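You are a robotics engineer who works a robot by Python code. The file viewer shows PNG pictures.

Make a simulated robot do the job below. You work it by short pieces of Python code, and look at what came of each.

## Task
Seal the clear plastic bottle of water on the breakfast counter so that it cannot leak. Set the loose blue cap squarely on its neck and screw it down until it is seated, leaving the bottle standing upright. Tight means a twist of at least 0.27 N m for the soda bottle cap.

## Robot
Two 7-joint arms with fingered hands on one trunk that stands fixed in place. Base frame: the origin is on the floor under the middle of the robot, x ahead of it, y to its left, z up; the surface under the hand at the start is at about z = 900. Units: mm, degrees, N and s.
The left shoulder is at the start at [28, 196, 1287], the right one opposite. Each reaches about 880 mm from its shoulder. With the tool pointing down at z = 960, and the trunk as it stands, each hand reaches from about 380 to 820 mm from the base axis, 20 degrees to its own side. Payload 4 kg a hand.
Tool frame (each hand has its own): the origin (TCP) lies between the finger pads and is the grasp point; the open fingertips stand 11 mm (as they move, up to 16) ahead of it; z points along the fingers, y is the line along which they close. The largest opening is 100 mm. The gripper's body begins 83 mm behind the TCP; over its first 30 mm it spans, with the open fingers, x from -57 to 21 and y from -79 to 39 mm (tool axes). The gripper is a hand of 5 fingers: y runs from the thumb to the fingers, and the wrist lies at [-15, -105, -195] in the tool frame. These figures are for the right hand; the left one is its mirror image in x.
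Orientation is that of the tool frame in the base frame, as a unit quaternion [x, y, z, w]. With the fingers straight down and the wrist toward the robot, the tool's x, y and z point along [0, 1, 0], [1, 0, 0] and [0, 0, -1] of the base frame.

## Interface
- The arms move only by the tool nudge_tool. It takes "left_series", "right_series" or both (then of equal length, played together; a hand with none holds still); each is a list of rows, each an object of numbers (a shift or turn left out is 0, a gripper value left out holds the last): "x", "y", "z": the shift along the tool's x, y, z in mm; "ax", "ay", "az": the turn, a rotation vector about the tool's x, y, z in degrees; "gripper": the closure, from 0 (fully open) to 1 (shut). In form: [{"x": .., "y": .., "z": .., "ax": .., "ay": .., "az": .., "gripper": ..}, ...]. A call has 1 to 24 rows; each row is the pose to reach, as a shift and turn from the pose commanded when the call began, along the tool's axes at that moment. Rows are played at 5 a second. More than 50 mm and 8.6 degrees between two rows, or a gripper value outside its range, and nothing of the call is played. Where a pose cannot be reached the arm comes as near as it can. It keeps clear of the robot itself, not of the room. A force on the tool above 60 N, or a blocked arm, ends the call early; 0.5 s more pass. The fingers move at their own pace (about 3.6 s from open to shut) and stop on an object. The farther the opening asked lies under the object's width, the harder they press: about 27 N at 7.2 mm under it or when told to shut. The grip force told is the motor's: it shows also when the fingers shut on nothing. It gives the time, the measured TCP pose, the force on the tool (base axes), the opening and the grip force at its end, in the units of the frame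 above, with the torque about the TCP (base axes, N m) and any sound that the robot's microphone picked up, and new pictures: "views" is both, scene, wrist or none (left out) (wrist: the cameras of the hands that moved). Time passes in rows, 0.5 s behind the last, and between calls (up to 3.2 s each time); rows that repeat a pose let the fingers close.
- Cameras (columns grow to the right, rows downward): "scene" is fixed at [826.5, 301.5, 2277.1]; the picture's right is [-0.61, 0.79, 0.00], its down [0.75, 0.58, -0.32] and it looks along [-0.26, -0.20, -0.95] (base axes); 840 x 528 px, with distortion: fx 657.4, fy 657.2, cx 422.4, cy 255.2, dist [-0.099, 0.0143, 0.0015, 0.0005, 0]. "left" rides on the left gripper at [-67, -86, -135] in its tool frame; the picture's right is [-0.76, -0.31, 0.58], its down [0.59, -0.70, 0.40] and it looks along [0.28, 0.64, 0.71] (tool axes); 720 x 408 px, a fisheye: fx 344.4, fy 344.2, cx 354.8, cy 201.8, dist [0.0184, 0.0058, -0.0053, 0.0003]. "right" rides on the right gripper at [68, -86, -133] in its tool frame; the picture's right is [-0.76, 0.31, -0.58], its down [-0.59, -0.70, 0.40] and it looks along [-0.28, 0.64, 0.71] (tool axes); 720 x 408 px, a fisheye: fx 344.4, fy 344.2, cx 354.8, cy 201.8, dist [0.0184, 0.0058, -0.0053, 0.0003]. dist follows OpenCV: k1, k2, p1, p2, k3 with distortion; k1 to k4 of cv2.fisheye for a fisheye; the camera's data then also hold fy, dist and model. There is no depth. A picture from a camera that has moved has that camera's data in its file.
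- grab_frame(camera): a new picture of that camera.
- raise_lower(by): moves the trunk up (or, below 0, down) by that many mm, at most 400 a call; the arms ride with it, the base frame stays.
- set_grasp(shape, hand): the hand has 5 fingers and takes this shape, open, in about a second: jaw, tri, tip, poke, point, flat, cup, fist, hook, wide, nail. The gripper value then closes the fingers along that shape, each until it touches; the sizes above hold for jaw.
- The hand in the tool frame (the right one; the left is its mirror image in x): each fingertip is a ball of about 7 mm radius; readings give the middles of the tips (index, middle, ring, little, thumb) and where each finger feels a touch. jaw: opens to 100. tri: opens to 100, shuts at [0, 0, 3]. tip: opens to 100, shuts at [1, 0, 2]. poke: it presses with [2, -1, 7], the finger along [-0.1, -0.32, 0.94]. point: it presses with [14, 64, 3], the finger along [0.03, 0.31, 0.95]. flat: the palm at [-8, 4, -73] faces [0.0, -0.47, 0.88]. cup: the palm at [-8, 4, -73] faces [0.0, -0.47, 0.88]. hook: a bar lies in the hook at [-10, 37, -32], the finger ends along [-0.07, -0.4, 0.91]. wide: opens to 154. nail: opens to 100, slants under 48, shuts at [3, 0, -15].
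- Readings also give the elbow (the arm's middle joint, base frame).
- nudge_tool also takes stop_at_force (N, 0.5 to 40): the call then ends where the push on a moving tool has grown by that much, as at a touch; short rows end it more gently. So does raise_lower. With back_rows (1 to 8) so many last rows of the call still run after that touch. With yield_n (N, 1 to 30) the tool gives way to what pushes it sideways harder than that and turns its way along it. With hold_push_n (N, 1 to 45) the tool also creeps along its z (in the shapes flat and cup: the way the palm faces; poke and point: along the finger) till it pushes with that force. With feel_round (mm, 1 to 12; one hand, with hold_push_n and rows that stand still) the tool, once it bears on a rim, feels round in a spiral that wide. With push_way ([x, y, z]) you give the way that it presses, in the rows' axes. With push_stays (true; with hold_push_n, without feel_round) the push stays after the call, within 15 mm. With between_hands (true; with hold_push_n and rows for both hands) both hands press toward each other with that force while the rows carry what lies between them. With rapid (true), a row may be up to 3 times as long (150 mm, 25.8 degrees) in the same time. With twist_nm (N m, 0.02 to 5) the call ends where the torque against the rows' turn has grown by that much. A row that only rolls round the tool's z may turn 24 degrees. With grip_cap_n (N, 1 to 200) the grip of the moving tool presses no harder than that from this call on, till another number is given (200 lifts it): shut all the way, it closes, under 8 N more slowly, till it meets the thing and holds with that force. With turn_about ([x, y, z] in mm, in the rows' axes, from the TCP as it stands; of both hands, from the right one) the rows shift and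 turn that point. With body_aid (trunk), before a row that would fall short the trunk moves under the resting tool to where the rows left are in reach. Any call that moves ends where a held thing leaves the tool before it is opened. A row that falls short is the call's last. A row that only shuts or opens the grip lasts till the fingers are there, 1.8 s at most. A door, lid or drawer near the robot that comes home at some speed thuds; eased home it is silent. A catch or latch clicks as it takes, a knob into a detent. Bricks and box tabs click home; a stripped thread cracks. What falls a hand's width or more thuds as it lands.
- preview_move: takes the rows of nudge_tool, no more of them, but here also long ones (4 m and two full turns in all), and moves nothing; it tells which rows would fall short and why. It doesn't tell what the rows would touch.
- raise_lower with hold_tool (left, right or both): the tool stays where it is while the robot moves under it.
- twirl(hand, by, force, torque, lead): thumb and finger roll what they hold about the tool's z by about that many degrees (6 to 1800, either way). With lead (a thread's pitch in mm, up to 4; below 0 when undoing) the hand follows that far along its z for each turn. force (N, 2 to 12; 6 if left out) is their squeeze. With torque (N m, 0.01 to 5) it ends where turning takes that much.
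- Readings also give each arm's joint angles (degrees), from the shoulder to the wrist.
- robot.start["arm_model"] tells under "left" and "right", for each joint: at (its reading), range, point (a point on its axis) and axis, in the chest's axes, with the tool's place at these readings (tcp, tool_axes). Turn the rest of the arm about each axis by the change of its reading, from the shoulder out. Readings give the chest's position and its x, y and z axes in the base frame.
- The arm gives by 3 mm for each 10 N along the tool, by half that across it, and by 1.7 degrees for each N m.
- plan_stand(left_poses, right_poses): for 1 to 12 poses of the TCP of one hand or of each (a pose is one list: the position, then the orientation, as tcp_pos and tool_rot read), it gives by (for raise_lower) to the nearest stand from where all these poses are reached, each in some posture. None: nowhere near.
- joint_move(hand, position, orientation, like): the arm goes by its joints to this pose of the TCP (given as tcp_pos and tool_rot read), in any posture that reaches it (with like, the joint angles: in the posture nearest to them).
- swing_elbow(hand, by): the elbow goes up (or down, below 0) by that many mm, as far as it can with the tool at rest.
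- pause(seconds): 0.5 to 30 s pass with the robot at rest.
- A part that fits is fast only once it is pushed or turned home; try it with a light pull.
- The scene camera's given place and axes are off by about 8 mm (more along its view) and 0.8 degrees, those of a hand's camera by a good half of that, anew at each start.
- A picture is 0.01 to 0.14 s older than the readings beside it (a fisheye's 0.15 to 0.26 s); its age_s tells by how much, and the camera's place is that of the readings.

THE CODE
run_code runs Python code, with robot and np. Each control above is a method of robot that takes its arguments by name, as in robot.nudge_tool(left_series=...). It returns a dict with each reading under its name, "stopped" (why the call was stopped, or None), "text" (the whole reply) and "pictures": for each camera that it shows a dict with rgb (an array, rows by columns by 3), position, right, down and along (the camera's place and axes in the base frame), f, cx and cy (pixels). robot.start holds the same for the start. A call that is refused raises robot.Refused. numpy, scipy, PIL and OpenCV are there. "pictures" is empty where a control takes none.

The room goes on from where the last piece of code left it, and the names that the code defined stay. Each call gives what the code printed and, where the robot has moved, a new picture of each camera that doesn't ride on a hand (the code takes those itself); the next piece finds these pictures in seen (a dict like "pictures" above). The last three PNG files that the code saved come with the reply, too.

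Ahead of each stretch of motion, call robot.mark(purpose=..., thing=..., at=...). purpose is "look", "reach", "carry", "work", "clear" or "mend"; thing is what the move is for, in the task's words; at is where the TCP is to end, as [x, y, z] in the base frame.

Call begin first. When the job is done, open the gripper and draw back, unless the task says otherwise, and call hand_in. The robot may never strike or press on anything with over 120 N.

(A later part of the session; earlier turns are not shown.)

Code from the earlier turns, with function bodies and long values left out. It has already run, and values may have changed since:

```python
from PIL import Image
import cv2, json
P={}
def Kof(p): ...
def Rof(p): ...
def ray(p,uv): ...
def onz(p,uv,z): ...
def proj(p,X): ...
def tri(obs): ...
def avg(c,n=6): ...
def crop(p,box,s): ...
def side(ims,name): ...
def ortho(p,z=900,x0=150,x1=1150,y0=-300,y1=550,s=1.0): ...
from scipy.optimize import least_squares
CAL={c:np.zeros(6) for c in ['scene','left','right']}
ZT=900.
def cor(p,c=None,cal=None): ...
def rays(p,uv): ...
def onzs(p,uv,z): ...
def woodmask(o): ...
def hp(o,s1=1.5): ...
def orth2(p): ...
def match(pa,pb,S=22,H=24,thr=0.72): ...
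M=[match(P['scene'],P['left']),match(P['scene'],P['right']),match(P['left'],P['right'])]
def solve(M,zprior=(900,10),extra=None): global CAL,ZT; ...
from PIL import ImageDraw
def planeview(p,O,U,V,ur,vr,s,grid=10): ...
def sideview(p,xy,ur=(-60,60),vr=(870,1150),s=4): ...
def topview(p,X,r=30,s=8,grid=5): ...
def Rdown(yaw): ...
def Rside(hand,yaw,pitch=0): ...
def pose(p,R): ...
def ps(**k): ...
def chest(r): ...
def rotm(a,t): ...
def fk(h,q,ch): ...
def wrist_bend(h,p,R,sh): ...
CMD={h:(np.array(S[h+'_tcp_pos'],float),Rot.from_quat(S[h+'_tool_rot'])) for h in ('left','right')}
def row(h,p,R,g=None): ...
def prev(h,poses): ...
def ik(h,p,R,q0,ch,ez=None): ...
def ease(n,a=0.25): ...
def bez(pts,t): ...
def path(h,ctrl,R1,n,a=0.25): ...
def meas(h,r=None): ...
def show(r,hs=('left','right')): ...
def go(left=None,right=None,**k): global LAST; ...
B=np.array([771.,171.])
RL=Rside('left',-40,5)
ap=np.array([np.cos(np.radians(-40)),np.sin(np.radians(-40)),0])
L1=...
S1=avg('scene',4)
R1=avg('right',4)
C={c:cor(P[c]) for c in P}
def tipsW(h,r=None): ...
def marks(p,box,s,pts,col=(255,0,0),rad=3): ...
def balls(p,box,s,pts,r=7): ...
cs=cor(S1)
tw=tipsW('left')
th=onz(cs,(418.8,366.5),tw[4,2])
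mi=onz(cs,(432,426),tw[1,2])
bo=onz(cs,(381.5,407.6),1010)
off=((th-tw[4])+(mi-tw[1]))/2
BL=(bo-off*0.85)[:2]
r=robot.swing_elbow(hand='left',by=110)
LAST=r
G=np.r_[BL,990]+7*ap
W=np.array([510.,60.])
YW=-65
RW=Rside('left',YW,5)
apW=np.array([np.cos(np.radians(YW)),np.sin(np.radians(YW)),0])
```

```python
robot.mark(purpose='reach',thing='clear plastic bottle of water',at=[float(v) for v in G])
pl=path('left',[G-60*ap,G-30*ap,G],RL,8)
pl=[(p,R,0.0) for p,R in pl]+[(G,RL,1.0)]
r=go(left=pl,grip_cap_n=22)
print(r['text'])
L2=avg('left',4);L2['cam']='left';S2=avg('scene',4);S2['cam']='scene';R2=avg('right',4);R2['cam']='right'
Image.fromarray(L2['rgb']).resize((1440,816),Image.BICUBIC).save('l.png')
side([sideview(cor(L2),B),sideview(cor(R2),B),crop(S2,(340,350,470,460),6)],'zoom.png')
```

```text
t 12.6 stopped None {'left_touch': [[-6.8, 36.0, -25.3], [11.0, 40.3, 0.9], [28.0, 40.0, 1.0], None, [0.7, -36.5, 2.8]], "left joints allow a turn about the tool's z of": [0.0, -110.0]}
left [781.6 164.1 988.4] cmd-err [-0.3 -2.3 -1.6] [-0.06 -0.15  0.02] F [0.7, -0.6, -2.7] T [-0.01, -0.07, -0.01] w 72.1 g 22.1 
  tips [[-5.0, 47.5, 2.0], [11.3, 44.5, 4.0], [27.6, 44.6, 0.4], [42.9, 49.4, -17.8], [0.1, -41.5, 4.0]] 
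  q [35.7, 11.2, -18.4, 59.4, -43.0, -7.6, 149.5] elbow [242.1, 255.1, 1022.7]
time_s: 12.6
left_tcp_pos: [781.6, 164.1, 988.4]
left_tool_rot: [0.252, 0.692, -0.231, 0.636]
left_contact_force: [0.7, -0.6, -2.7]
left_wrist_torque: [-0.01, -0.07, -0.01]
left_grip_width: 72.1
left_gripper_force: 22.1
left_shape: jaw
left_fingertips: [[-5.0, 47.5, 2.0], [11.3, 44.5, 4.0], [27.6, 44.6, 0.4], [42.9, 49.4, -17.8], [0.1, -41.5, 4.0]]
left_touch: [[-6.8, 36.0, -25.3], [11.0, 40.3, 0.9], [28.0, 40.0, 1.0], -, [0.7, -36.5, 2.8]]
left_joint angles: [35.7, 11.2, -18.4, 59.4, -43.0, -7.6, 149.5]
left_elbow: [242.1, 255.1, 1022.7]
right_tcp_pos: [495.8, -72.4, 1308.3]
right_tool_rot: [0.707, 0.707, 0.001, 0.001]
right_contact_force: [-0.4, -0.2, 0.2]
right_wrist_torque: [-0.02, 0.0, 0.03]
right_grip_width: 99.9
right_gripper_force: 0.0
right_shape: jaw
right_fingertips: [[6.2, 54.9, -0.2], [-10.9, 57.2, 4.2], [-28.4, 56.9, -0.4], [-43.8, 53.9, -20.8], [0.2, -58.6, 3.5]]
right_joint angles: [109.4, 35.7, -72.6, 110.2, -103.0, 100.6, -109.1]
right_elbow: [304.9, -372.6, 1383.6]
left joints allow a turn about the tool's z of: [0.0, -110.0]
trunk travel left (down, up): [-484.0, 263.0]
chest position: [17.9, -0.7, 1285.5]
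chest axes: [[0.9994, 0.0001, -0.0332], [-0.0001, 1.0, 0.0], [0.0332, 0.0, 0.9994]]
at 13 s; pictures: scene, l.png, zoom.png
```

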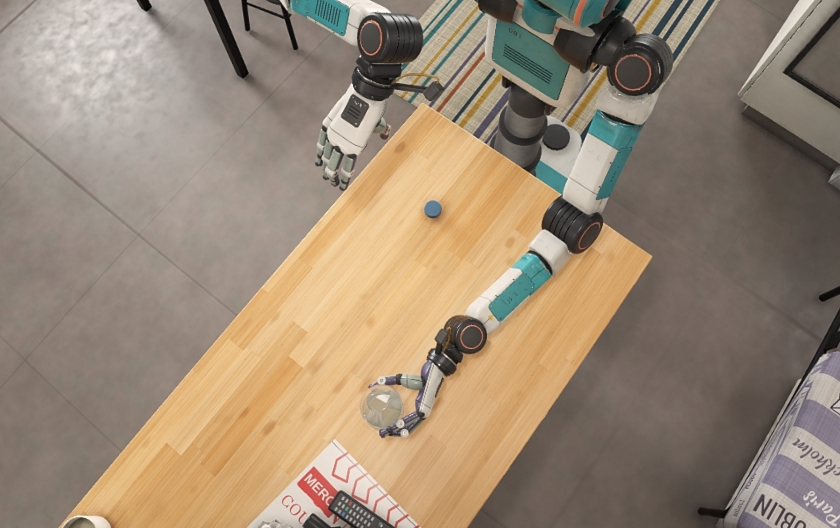

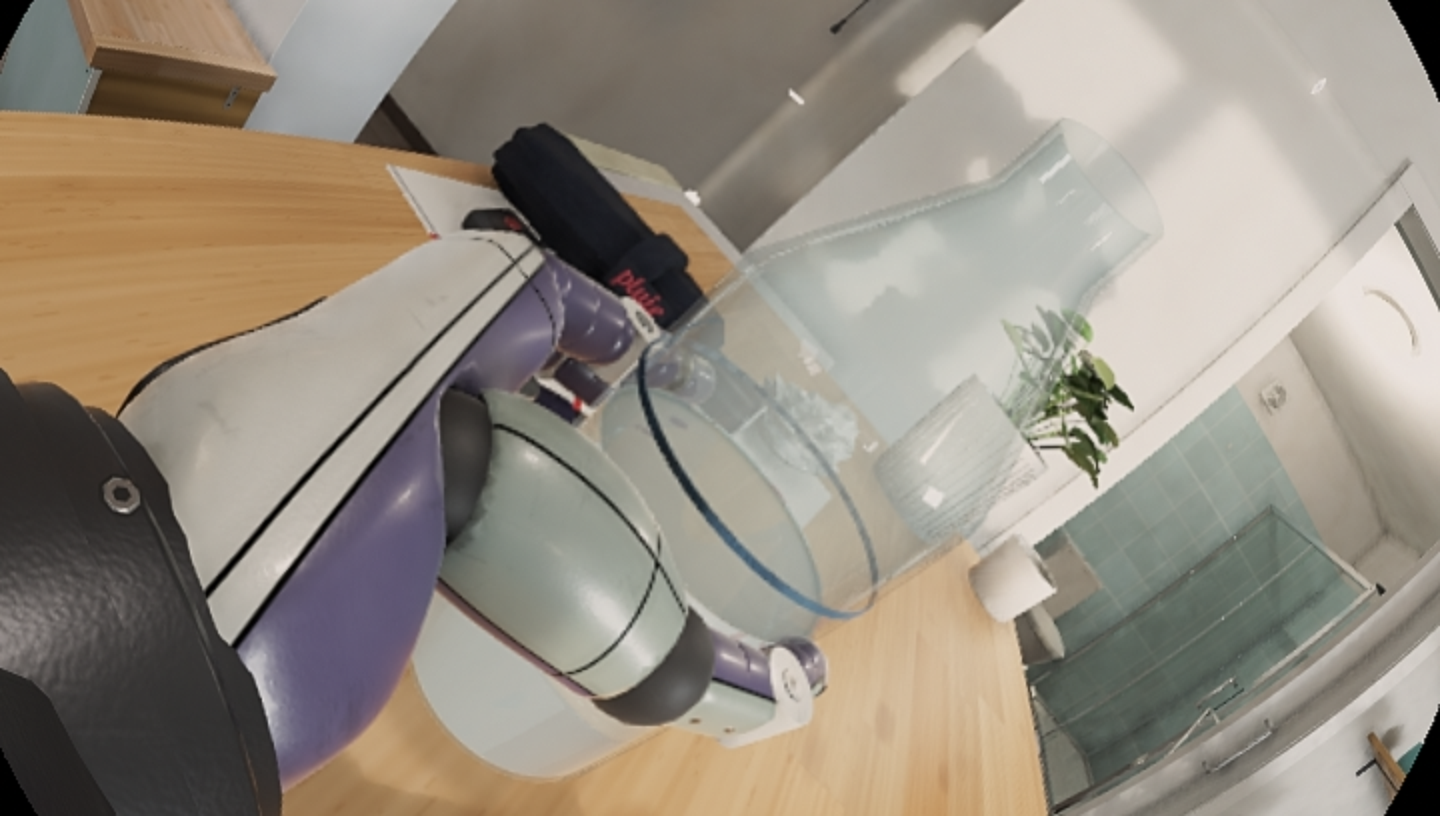

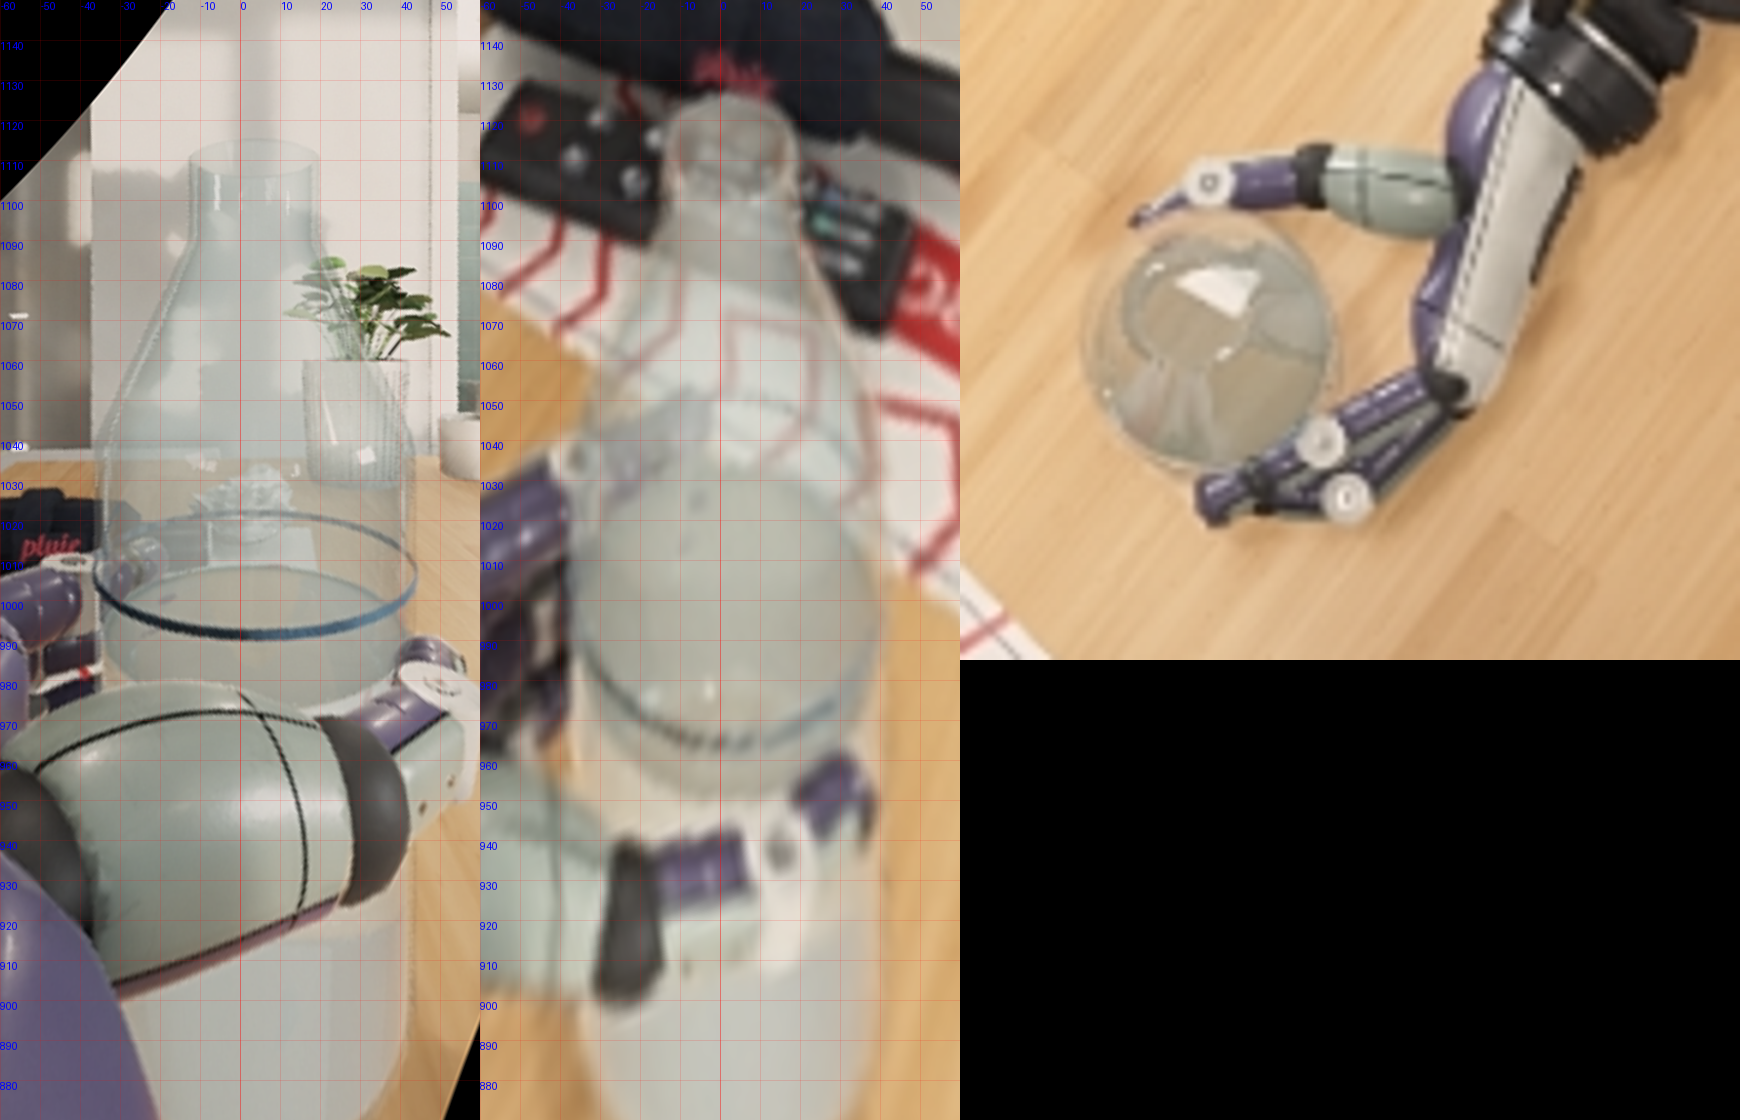

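```python
Gm=meas('left')[0].copy()
W=np.array([515.,70.]);YW=-55
RW=Rside('left',YW,5);apW=np.array([np.cos(np.radians(YW)),np.sin(np.radians(YW)),0])
GW=np.r_[W,990]+7*apW
pl=path('left',[G+[0,0,45],G+[0,0,30],GW+[0,0,30],GW+[0,0,40],GW+[0,0,7]],RW,20,a=0.4)
print(np.round([p for p,_ in pl]))
t=prev('left',pl);print(t)
if t.startswith('every'):
    robot.mark(purpose='carry',thing='clear plastic bottle of water',at=[float(v) for v in GW])
    r=go(left=pl)
    L3=avg('left',3);L3['cam']='left';R3=avg('right',3);R3['cam']='right'
    side([sideview(cor(L3),W-[3,2]),sideview(cor(R3),W-[3,2]),Image.fromarray(L3['rgb'])],'zoom.png')
```

```text
[[ 782.  166.  993.]
 [ 782.  166.  999.]
 [ 780.  166. 1007.]
 [ 771.  162. 1015.]
 [ 758.  157. 1018.]
 [ 741.  150. 1020.]
 [ 721.  143. 1022.]
 [ 699.  134. 1022.]
 [ 676.  125. 1022.]
 [ 653.  116. 1022.]
 [ 630.  107. 1022.]
 [ 607.   99. 1022.]
 [ 585.   90. 1021.]
 [ 565.   82. 1020.]
 [ 548.   76. 1019.]
 [ 535.   70. 1017.]
 [ 524.   66. 1013.]
 [ 520.   64. 1006.]
 [ 519.   64. 1000.]
 [ 519.   64.  997.]]
every row is in reach
left fingertips at the last pose, as now bent (base frame): [[558.0, 89.0, 1001.0], [556.0, 86.0, 985.0], [553.0, 91.0, 968.0], [546.0, 109.0, 955.0], [486.0, 37.0, 995.0]]
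t 17.7 stopped None {'left_touch': [[-7.3, 36.0, -24.9], [10.8, 40.0, 1.5], [28.1, 40.4, 0.9], [44.3, 35.6, -21.5], [0.0, -35.7, 2.6]], "left joints allow a turn about the tool's z of": [310.0, -140.0]}
left [517.8  63.3 995.5] cmd-err [-1.2 -1.  -1.5] [0.06 0.35 0.32] F [0.6, 0.0, -4.9] T [0.01, -0.02, 0.02] w 72.4 g 22.0 
  tips [[-6.3, 49.3, 2.3], [11.3, 44.5, 4.0], [27.9, 44.6, 0.7], [42.7, 43.0, -16.2], [0.1, -41.5, 4.0]] 
  q [1.0, 27.9, -29.5, 115.5, -32.1, -23.6, 142.1] elbow [48.8, 347.1, 978.2]
at 18 s; pictures: scene, zoom.png
```

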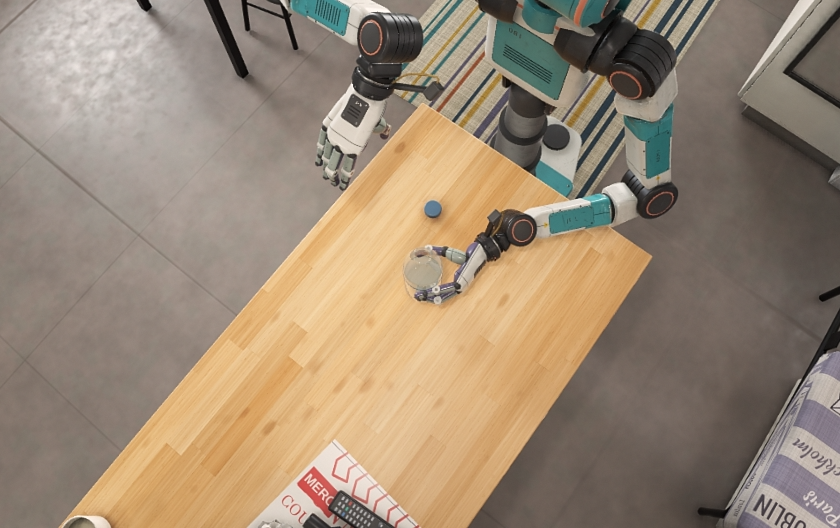

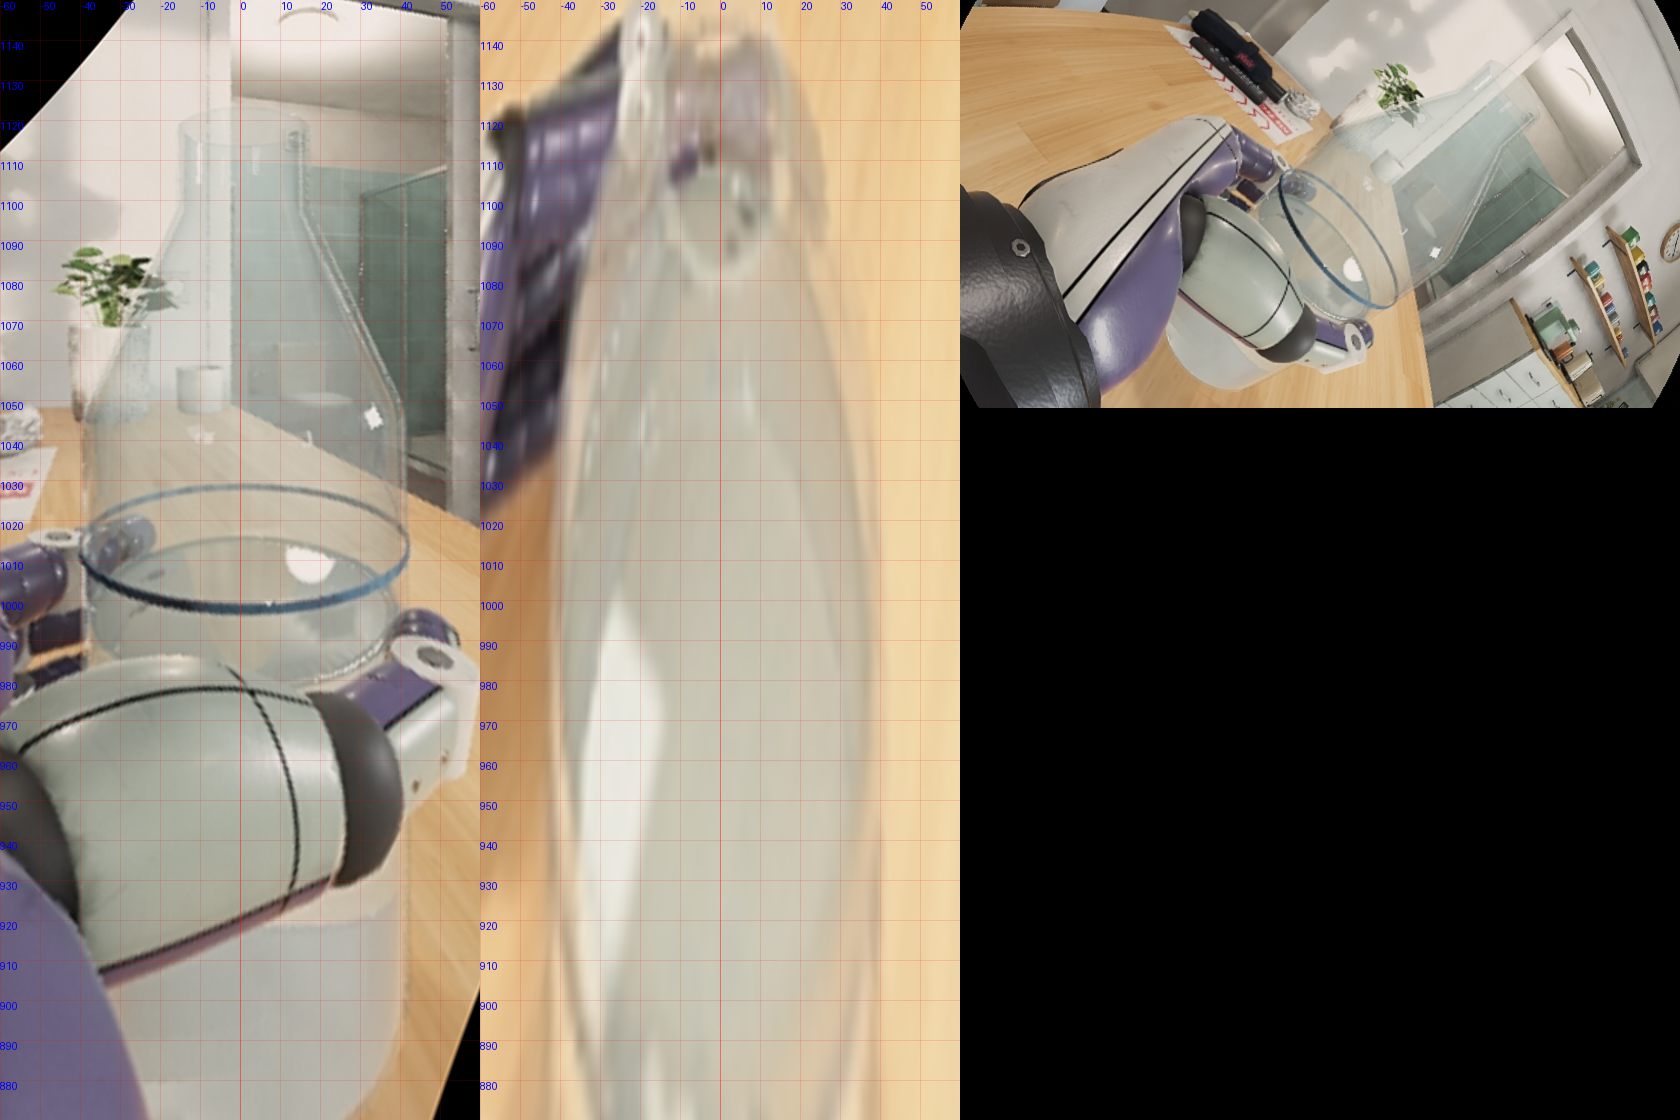

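```python
p0=CMD['left'][0].copy()
r=go(left=[(p0-[0,0,d],RW) for d in (2,4,5.5,7,8,9,10,11,12,13,14)],stop_at_force=6)
L4=avg('left',6);L4['cam']='left';R4=avg('right',6);R4['cam']='right';S4=avg('scene',6);S4['cam']='scene'
rr=robot.grab_frame(camera='left');print(rr['text'][:400])
side([sideview(cor(L4),W-[3,2]),topview(cor(R4),[512,68,1112],50,8,10),topview(cor(S4),[512,68,1112],50,6,10)],'zoom.png')
Image.fromarray(R4['rgb']).resize((1440,816),Image.BICUBIC).save('r.png')
```

```text
t 20.1 stopped stopped in row 9 (left hand): the force on the tool changed by as much as was asked; the commanded pose now lies on the row's line, as far along as the tool got {'left_touch': [[-7.7, 37.3, -25.4], [11.0, 40.4, 0.8], [26.6, 39.7, 0.6], [42.8, 36.1, -19.6], [-0.4, -36.4, 2.7]], "left joints allow a turn about the tool's z of": [310.0, -150.0], 'stopped in row 9 (left hand)': "the force on the tool changed by as much as was asked; the commanded pose now lies on the row's line, as far along as the tool got"}
left [516.8  63.9 986.8] cmd-err [0. 0. 0.] [0. 0. 0.] F [1.3, -0.5, 0.4] T [0.07, -0.11, -0.03] w 72.7 g 21.8 
  tips [[-6.3, 49.3, 2.3], [11.3, 44.5, 4.0], [26.2, 45.3, 0.8], [42.8, 43.5, -15.4], [-1.1, -40.8, 4.7]] 
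  q [0.2, 27.1, -29.0, 114.2, -34.7, -21.8, 143.7] elbow [45.8, 339.6, 972.5]
taken
at 20 s; pictures: scene, zoom.png, r.png
```

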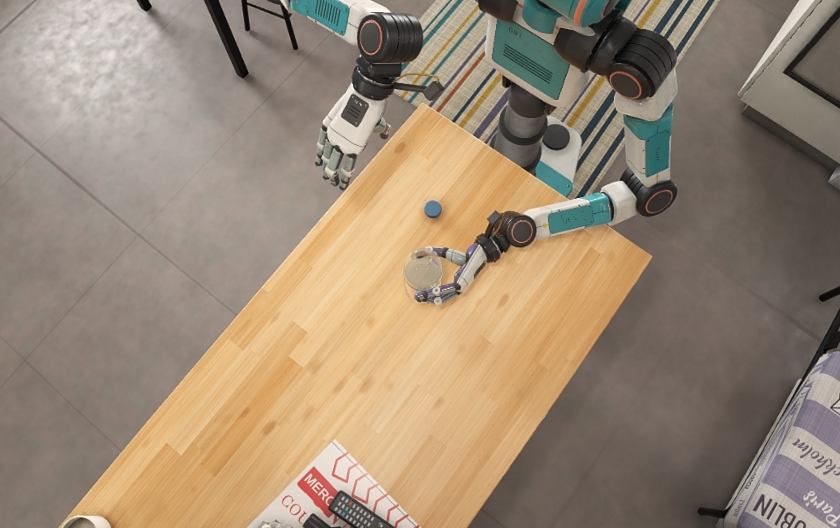

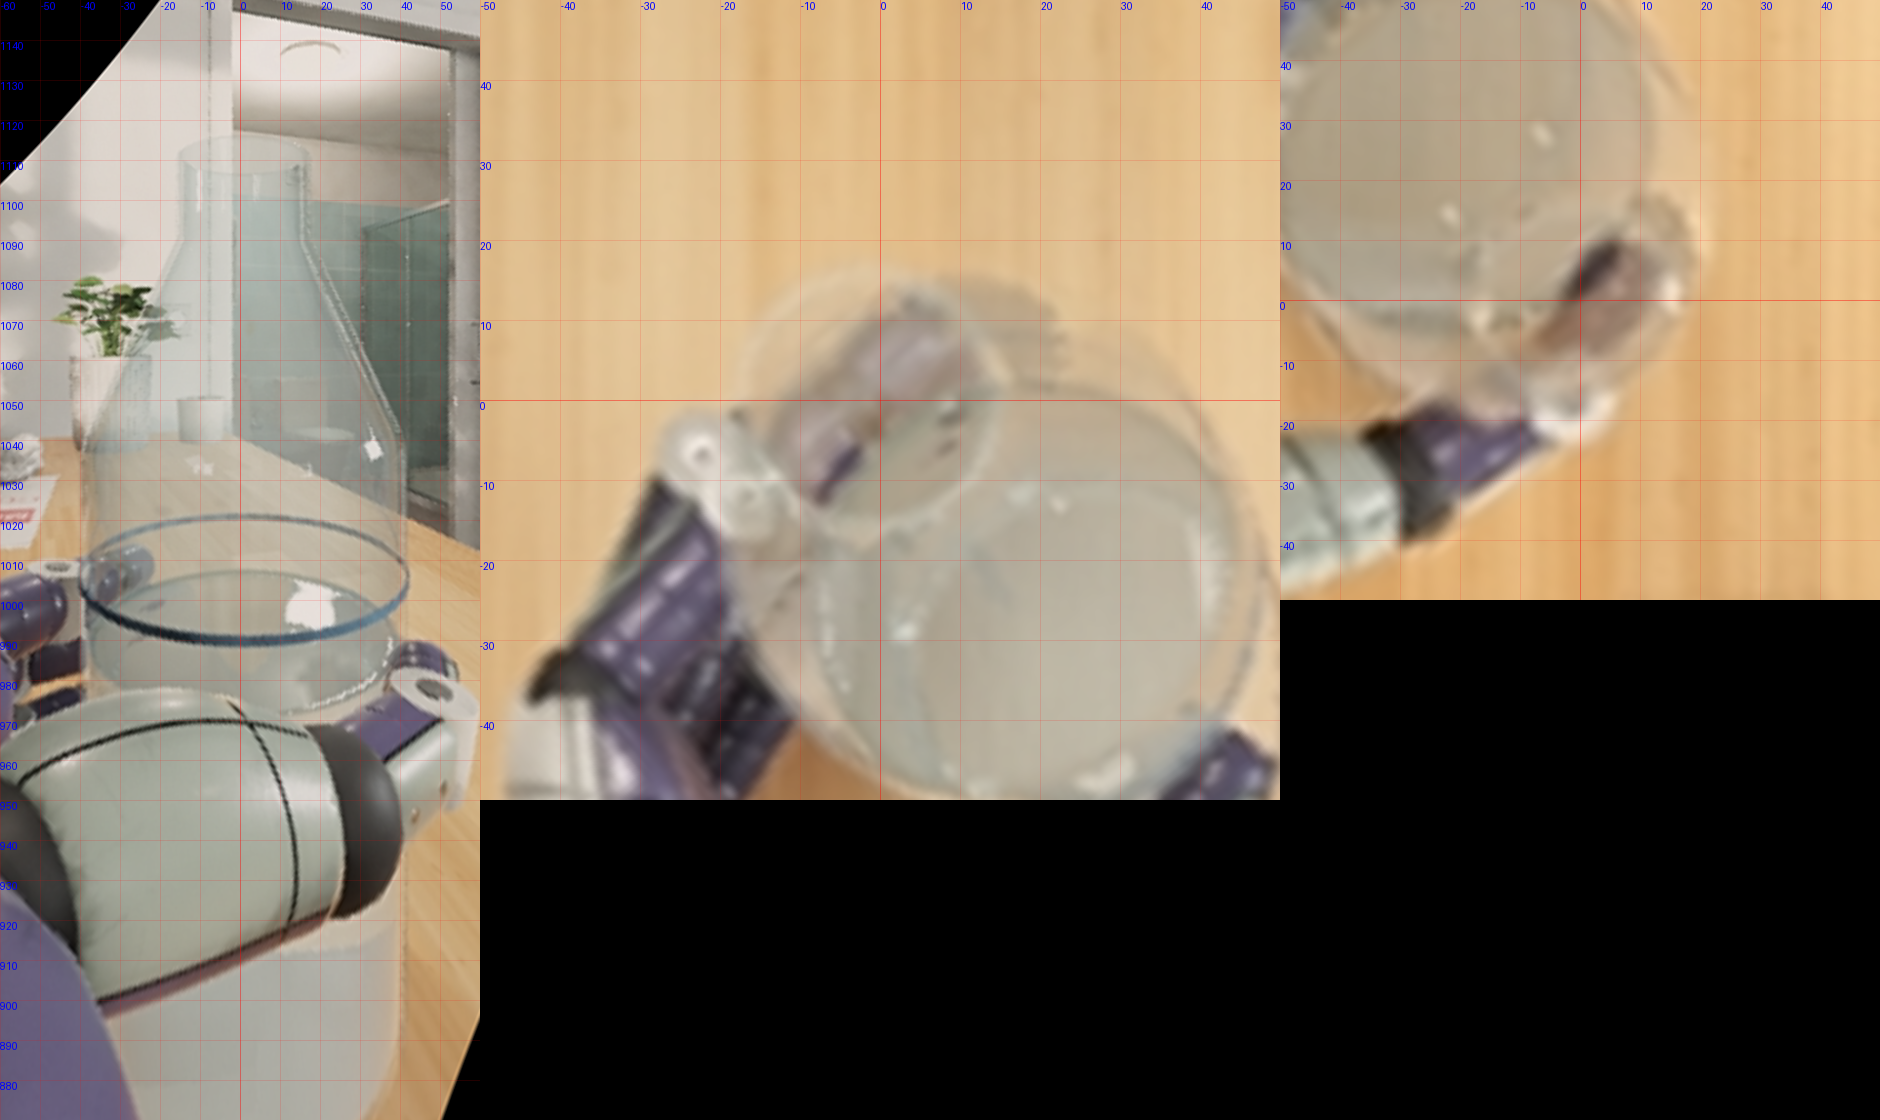

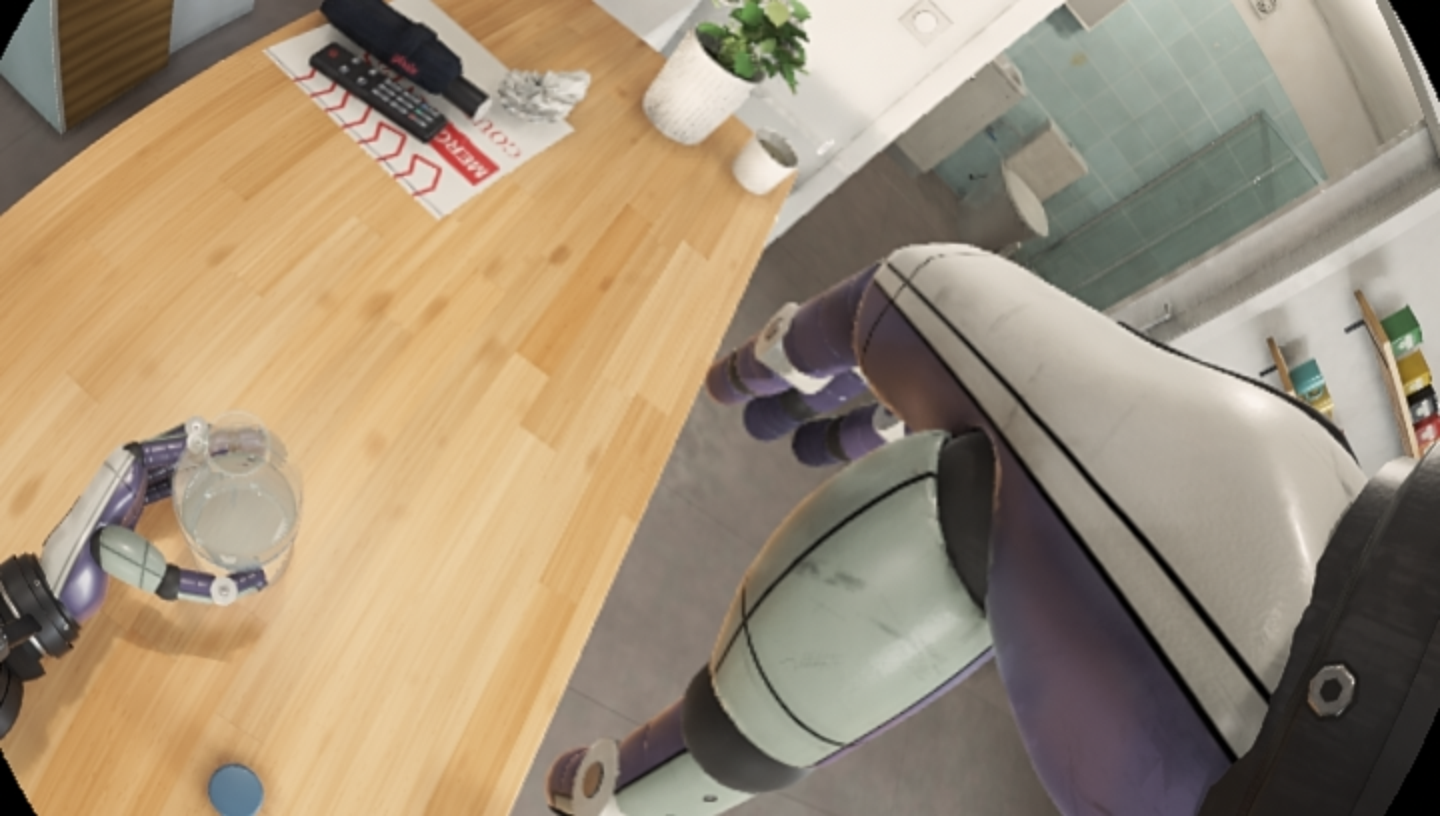

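```python
capP=tri([(cor(P['scene']),(432.4,208)),(cor(P['right']),(118.4,395.5))])[0];print(capP)
RC=Rdown(25)
robot.mark(purpose='reach',thing='loose blue cap',at=[float(capP[0]),float(capP[1]),917.])
r=robot.set_grasp(shape='tri',hand='right');LAST=r;show(r,['right'])
T=np.r_[capP[:2],960]
pr=path('right',[T+[20,-10,150],T],RC,14,a=0.35)
pr=[(p,R,0.42*min(1,(i+1)/11)) for i,(p,R) in enumerate(pr)]
t=prev('right',pr);print(t)
if t.startswith('every'):
    r=go(right=pr)
    R5=avg('right',5);R5['cam']='right';S5=avg('scene',5);S5['cam']='scene';L5=avg('left',3);L5['cam']='left';r5=r
    Image.fromarray(R5['rgb']).resize((1440,816),Image.BICUBIC).save('r.png')
    side([balls(cor(S5),(380,140,480,240),8,tipsW('right')),Image.fromarray(L5['rgb'])],'zoom.png')
```

```text
[356.39837    -20.83041208 915.71881716]
t 21.0 stopped None {'left_touch': [[-6.8, 36.5, -25.1], [11.4, 39.9, 0.9], [27.0, 39.6, 1.9], [42.8, 35.7, -19.3], [-0.5, -35.9, 3.3]]}
right [ 495.3  -72.7 1308.4] cmd-err [ 1.3 -0.4 -0.6] [0. 0. 0.] F [-0.3, -0.5, 0.3] T [0.0, 0.0, -0.01] w 99.8 g 0.1 
  tips [[8.4, 55.0, -0.1], [-9.4, 56.7, 3.3], [-23.2, -16.8, -36.0], [-34.7, -14.0, -41.7], [0.2, -58.6, 3.5]] 
  q [109.3, 35.8, -72.7, 110.3, -103.1, 100.6, -109.1] elbow [304.9, -372.6, 1383.6]
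every row is in reach
right fingertips at the last pose, as now bent (base frame): [[401.0, 9.0, 959.0], [410.0, -5.0, 955.0], [351.0, -50.0, 996.0], [357.0, -59.0, 1003.0], [302.0, -46.0, 957.0]]
t 24.8 stopped None {'left_touch': [[-8.6, 36.3, -24.6], [11.3, 39.5, 1.7], [28.1, 39.7, 2.1], [42.6, 36.6, -20.2], [0.3, -35.8, 3.8]], "right joints allow a turn about the tool's z of": [300.0, -60.0]}
right [354.9 -20.9 959. ] cmd-err [-1.5 -0.1 -1. ] [-0.25  0.03 -0.35] F [-0.4, -0.4, -0.3] T [0.02, -0.02, 0.03] w 59.3 g 0.0 
  tips [[8.4, 36.2, 4.0], [-7.9, 35.3, 3.8], [-24.1, -16.1, -41.2], [-33.3, -16.5, -50.1], [-0.3, -36.8, 3.2]] 
  q [72.3, 39.8, -100.3, 138.9, -153.4, 79.6, -99.1] elbow [295.5, -396.0, 1189.7]
at 25 s; pictures: scene, r.png, zoom.png
```

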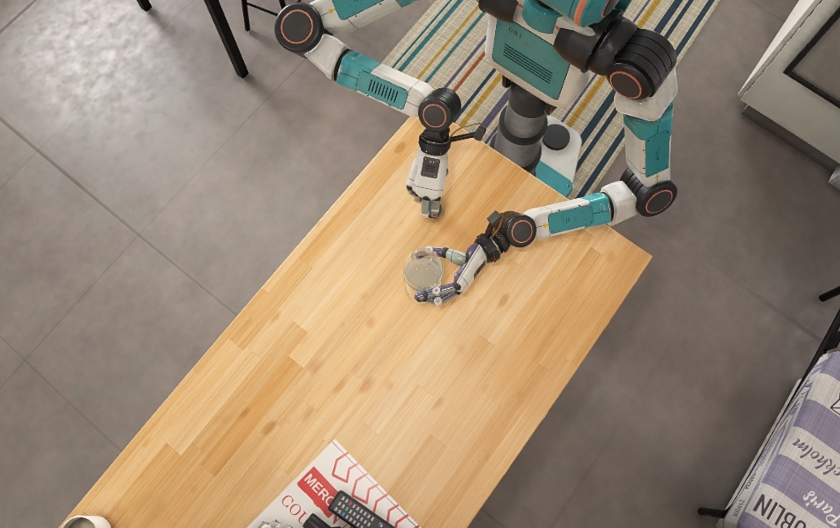

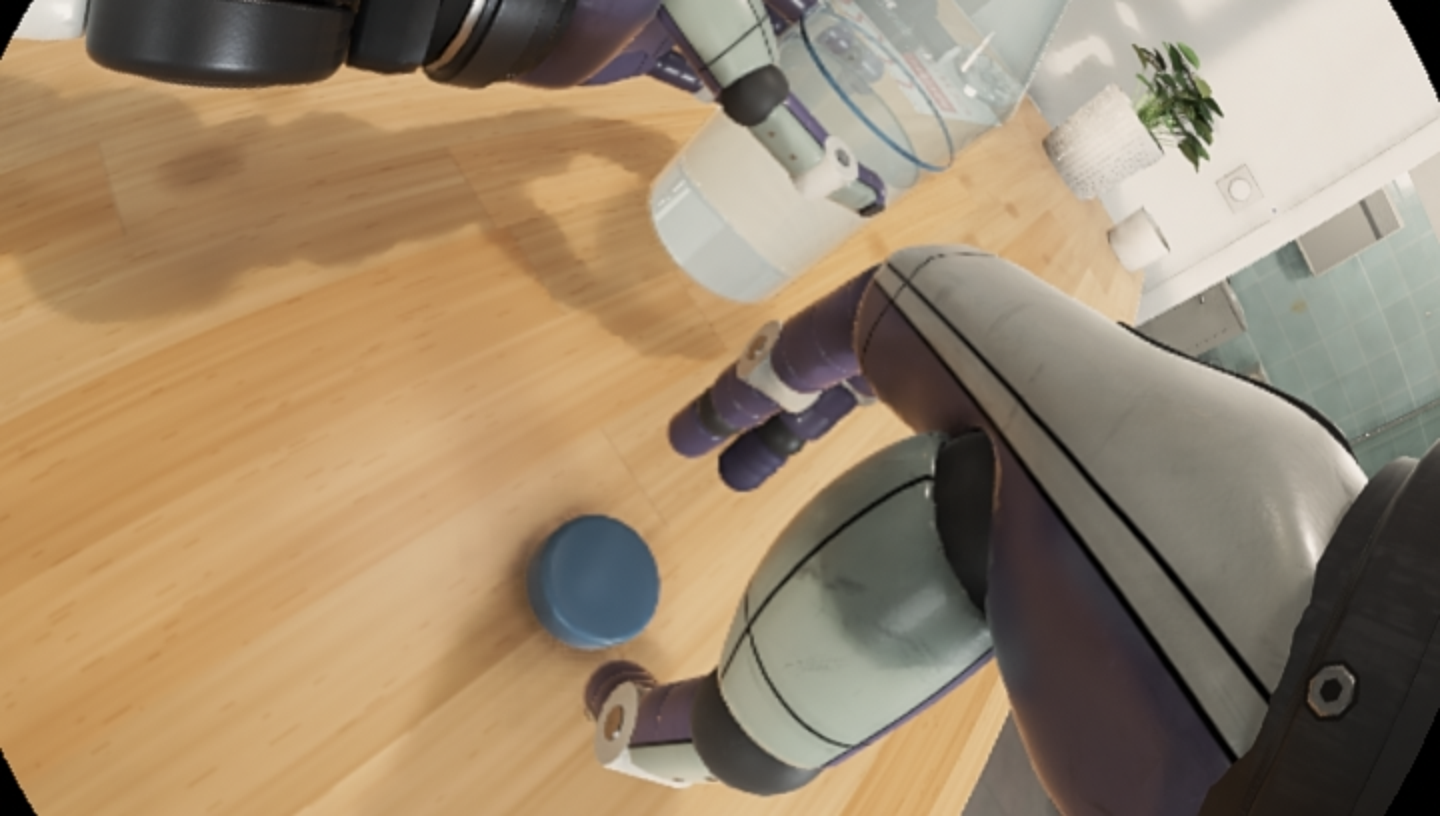

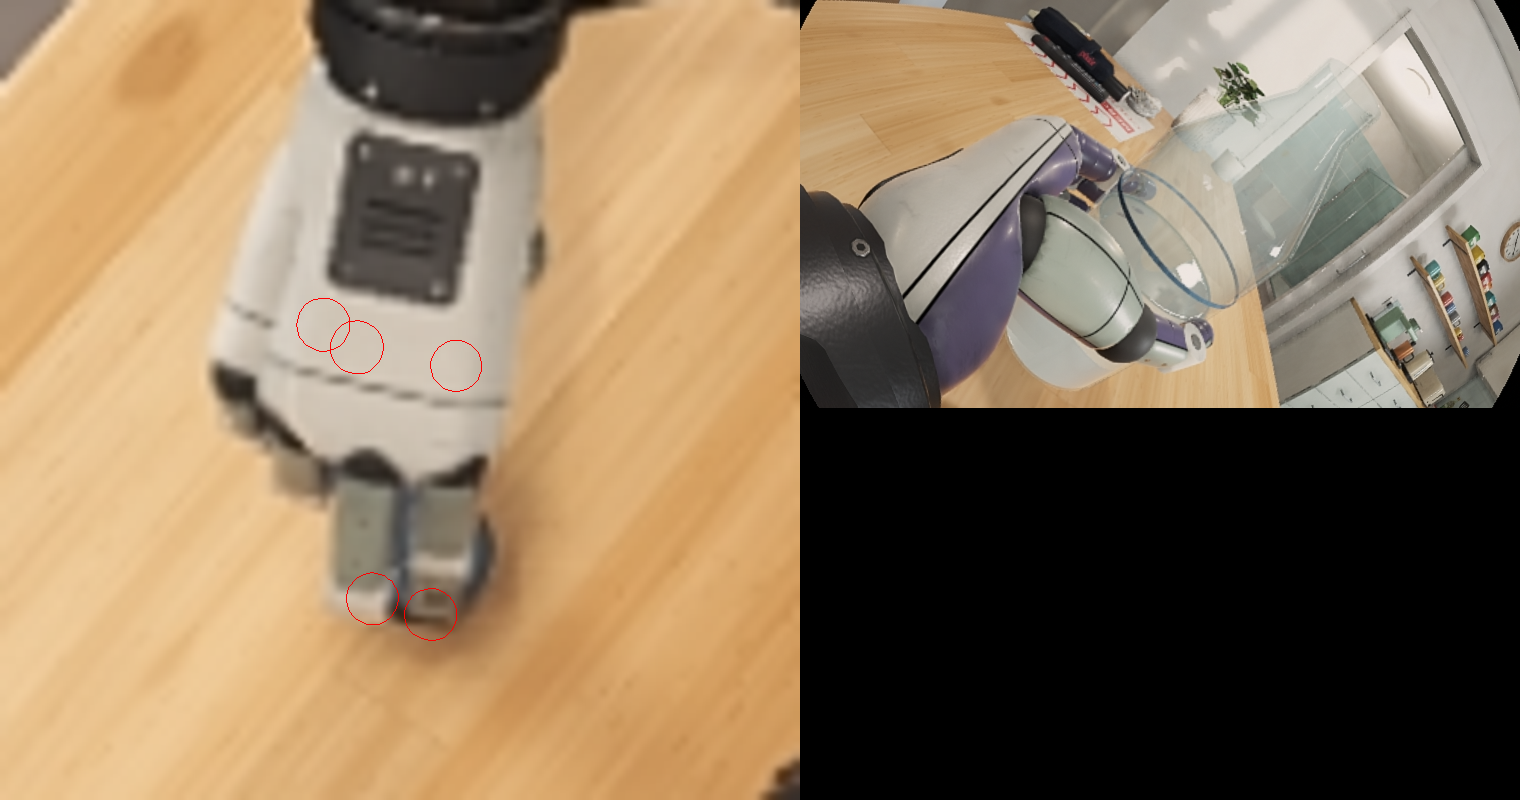

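```python
def withv(p,v):
    return cor(p,'x',{'x':np.array(v,float)})
def locate(p,refs,H=14,S=12,thr=0.65):
    A=[];U=[]
    for q in refs:
        m=match(q,p,S=S,H=H,thr=thr)
        if m: A.append(onzs(cor(q),m[2],ZT));U.append(m[3])
    A=np.vstack(A);U=np.vstack(U);v0=CAL[p['cam']]
    f=lambda v:np.r_[(onzs(withv(p,v),U,ZT)-A)[:,:2].ravel()/0.5,(v-v0)/[4,4,4,.4,.4,.4]]
    s=least_squares(f,v0,loss='soft_l1');e=np.linalg.norm(s.fun[:-6].reshape(-1,2),axis=1)*.5
    print(len(A),'matches',np.round(np.percentile(e,[50,80]),2),np.round(s.x,2));return withv(p,s.x)
R5w=locate(R5,[P['right'],P['left'],P['scene']])
def bluemask(p):
    im=p['rgb'].astype(float);return (im[...,2]-im[...,0]>12)&(im[...,1]-im[...,0]>6)
def cyl(p,c,axis,r,h,n=90):
    a=np.cross(axis,[1,0,0.]);a/=np.linalg.norm(a);b=np.cross(axis,a);t=np.linspace(0,2*np.pi,n)
    ring=r*(np.outer(np.cos(t),a)+np.outer(np.sin(t),b));return [proj(p,np.array(c)+ring),proj(p,np.array(c)-h*np.array(axis)+ring)]
def lines(im,box,s,ls,col=(255,255,0)):
    d=ImageDraw.Draw(im)
    for uv in ls:d.line([((u+.5-box[0])*s,(w+.5-box[1])*s) for u,w in uv],fill=col)
    return im
box=(240,180,410,400)
a=lines(crop(R5,box,5),box,5,cyl(R5w,np.r_[capP[:2],ZT+13],[0,0,1],19,13))
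b=balls(cor(R5),box,5,tipsW('right',r5)[[0,1,4]])
side([a,b],'zoom.png')
```

```text
32 matches [0.3  0.74] [ 6.33 -1.16  5.43  0.28  0.25  0.27]
at 25 s; pictures: zoom.png
```

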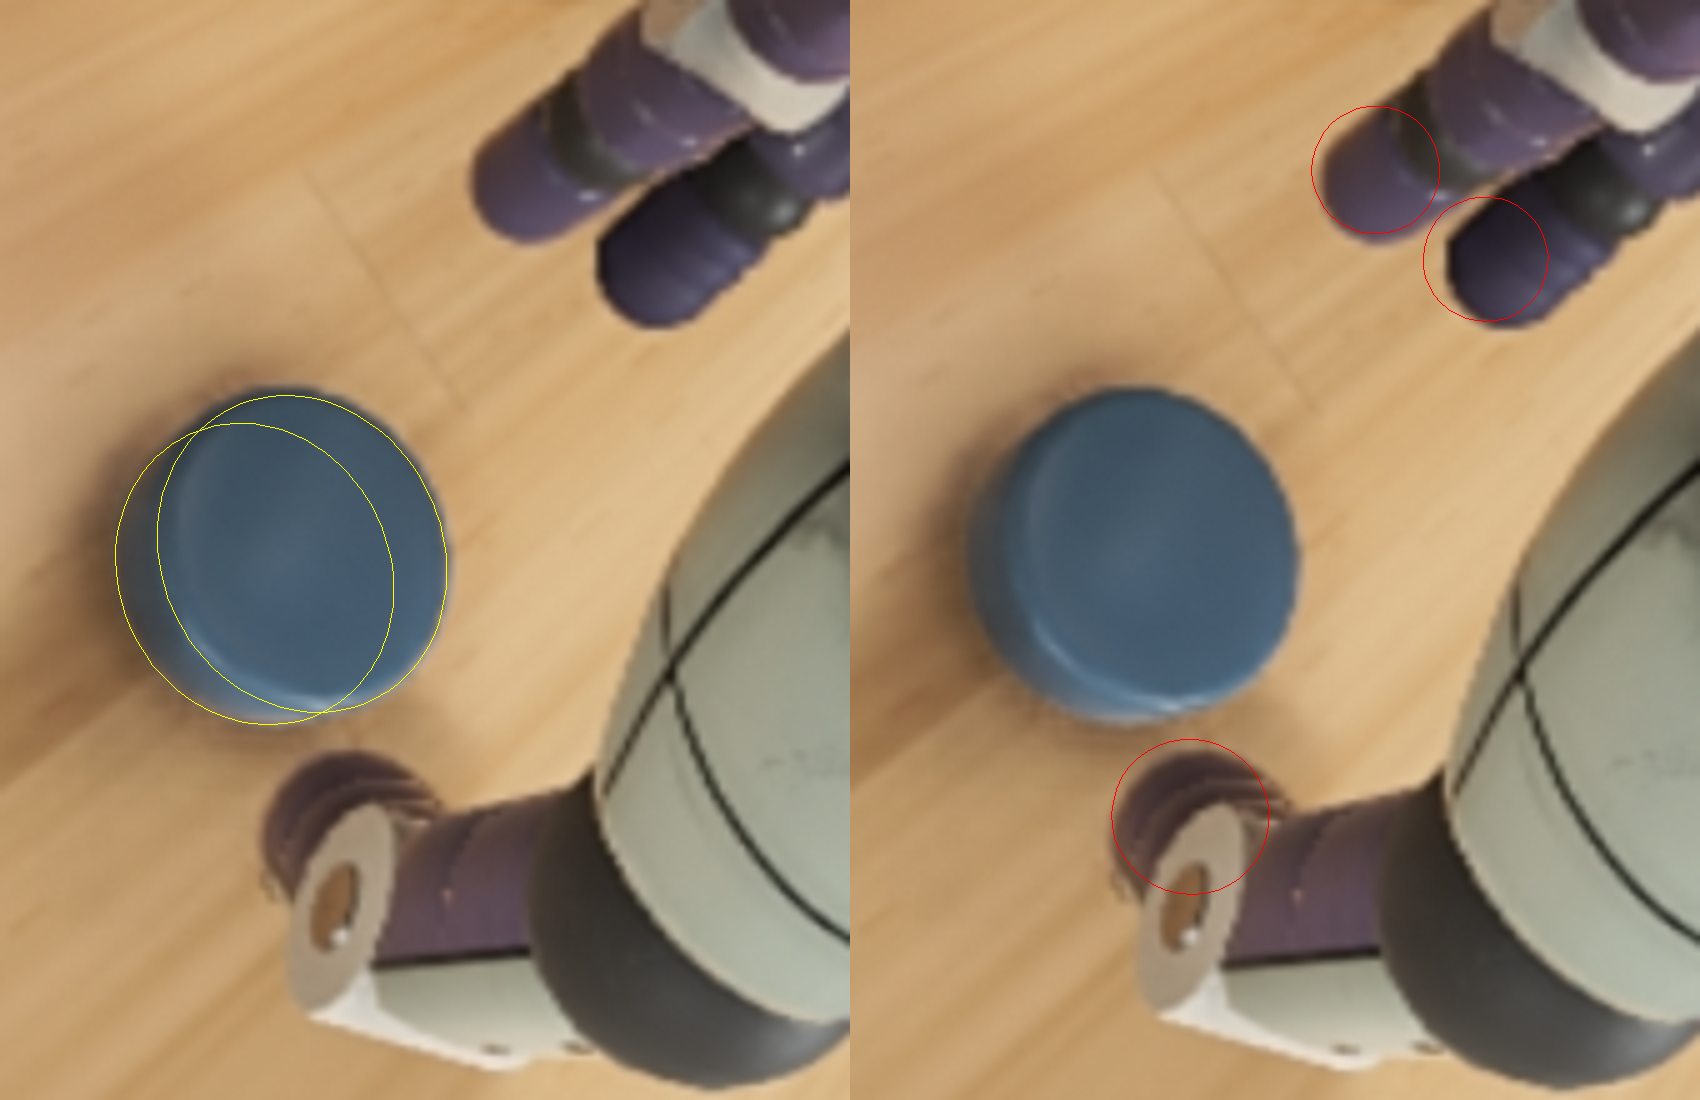

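```python
def edgepts(p,c0,rmin,rmax,angs):
    im=p['rgb'].astype(np.float32);g=(im[...,2]-im[...,0])/(im[...,2]+im[...,0]+10);out=[]
    for a in np.radians(angs):
        rs=np.arange(rmin,rmax,0.1);u=(c0[0]+rs*np.cos(a)).astype(np.float32);v=(c0[1]+rs*np.sin(a)).astype(np.float32)
        s=cv2.remap(cv2.GaussianBlur(g,(0,0),.7),u[None],v[None],cv2.INTER_CUBIC)[0];d=s[10:]-s[:-10];i=np.argmin(d)+5;out.append((u[i],v[i]))
    return np.array(out,float)
def sdist(poly,pts):
    hull=poly[cv2.convexHull(poly.astype(np.float32),returnPoints=False).ravel()]
    e=np.roll(hull,-1,0)-hull;L=np.linalg.norm(e,axis=1);k=L>1e-6;n=np.c_[e[:,1],-e[:,0]][k]/L[k,None];h=hull[k]
    n*=np.sign(((h-h.mean(0))*n).sum(1))[:,None]
    return ((pts[:,None]-h[None])*n[None]).sum(2).max(1)
E=edgepts(R5,(296.5,290.5),26,38,np.arange(0,360,8))
s=least_squares(lambda x:sdist(np.vstack(cyl(cor(R5),[x[0],x[1],ZT+x[3]],[0,0,1],x[2],x[3])),E),[356,-20,19,14],loss='soft_l1',diff_step=1e-4);print(s.x,np.std(s.fun))
cxy=s.x[:2]+[1.2,0.1]
pr=[(np.r_[cxy,z],RC,0.45) for z in (955,944,933,926,923)]
r=go(right=pr)
r=go(right=[(np.r_[cxy,z],RC) for z in np.arange(921.5,908,-1.2)],stop_at_force=2)
R6=avg('right',3);R6['cam']='right';crop(R6,(220,150,480,400),4).save('r.png')
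```

```text
[356.91121329 -21.20302264  19.32398841  11.5849148 ] 0.9678124125589518
t 26.1 stopped None {'left_touch': [[-8.1, 37.0, -25.0], [11.2, 39.8, 1.4], [26.8, 39.5, 1.1], [42.7, 36.0, -20.1], [0.0, -35.4, 3.2]], "right joints allow a turn about the tool's z of": [340.0, -60.0]}
right [355.9 -21.9 923.5] cmd-err [-2.2 -0.8  0.5] [-0.29  0.18 -0.35] F [0.6, -1.0, 1.3] T [0.0, 0.02, 0.01] w 56.4 g 0.0 
  tips [[9.2, 35.6, 3.9], [-9.3, 34.7, 4.1], [-23.0, -16.1, -39.6], [-32.1, -15.3, -47.8], [-0.3, -35.4, 3.3]] 
  q [68.4, 39.6, -103.0, 135.2, -159.2, 76.4, -99.0] elbow [285.3, -391.4, 1168.8]
t 28.9 stopped stopped in row 11 (right hand): the force on the tool changed by as much as was asked; the commanded pose now lies on the row's line, as far along as the tool got {'left_touch': [[-7.2, 37.2, -25.6], [11.0, 39.8, 1.6], [27.2, 40.7, 2.6], [42.3, 35.4, -19.9], [0.3, -36.0, 2.7]], "right joints allow a turn about the tool's z of": [310.0, -60.0], 'stopped in row 11 (right hand)': "the force on the tool changed by as much as was asked; the commanded pose now lies on the row's line, as far along as the tool got"}
right [355.4 -21.5 912.4] cmd-err [0. 0. 0.] [0. 0. 0.] F [0.8, 0.7, 0.1] T [0.04, -0.02, 0.01] w 56.5 g 0.1 
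  tips [[9.2, 35.6, 3.9], [-9.3, 34.7, 4.1], [-23.0, -16.1, -39.6], [-32.1, -15.3, -47.8], [-0.3, -35.4, 3.3]] 
  q [67.2, 39.3, -103.7, 134.0, -160.8, 75.5, -98.8] elbow [283.4, -390.7, 1163.6]
at 29 s; pictures: scene, r.png
```

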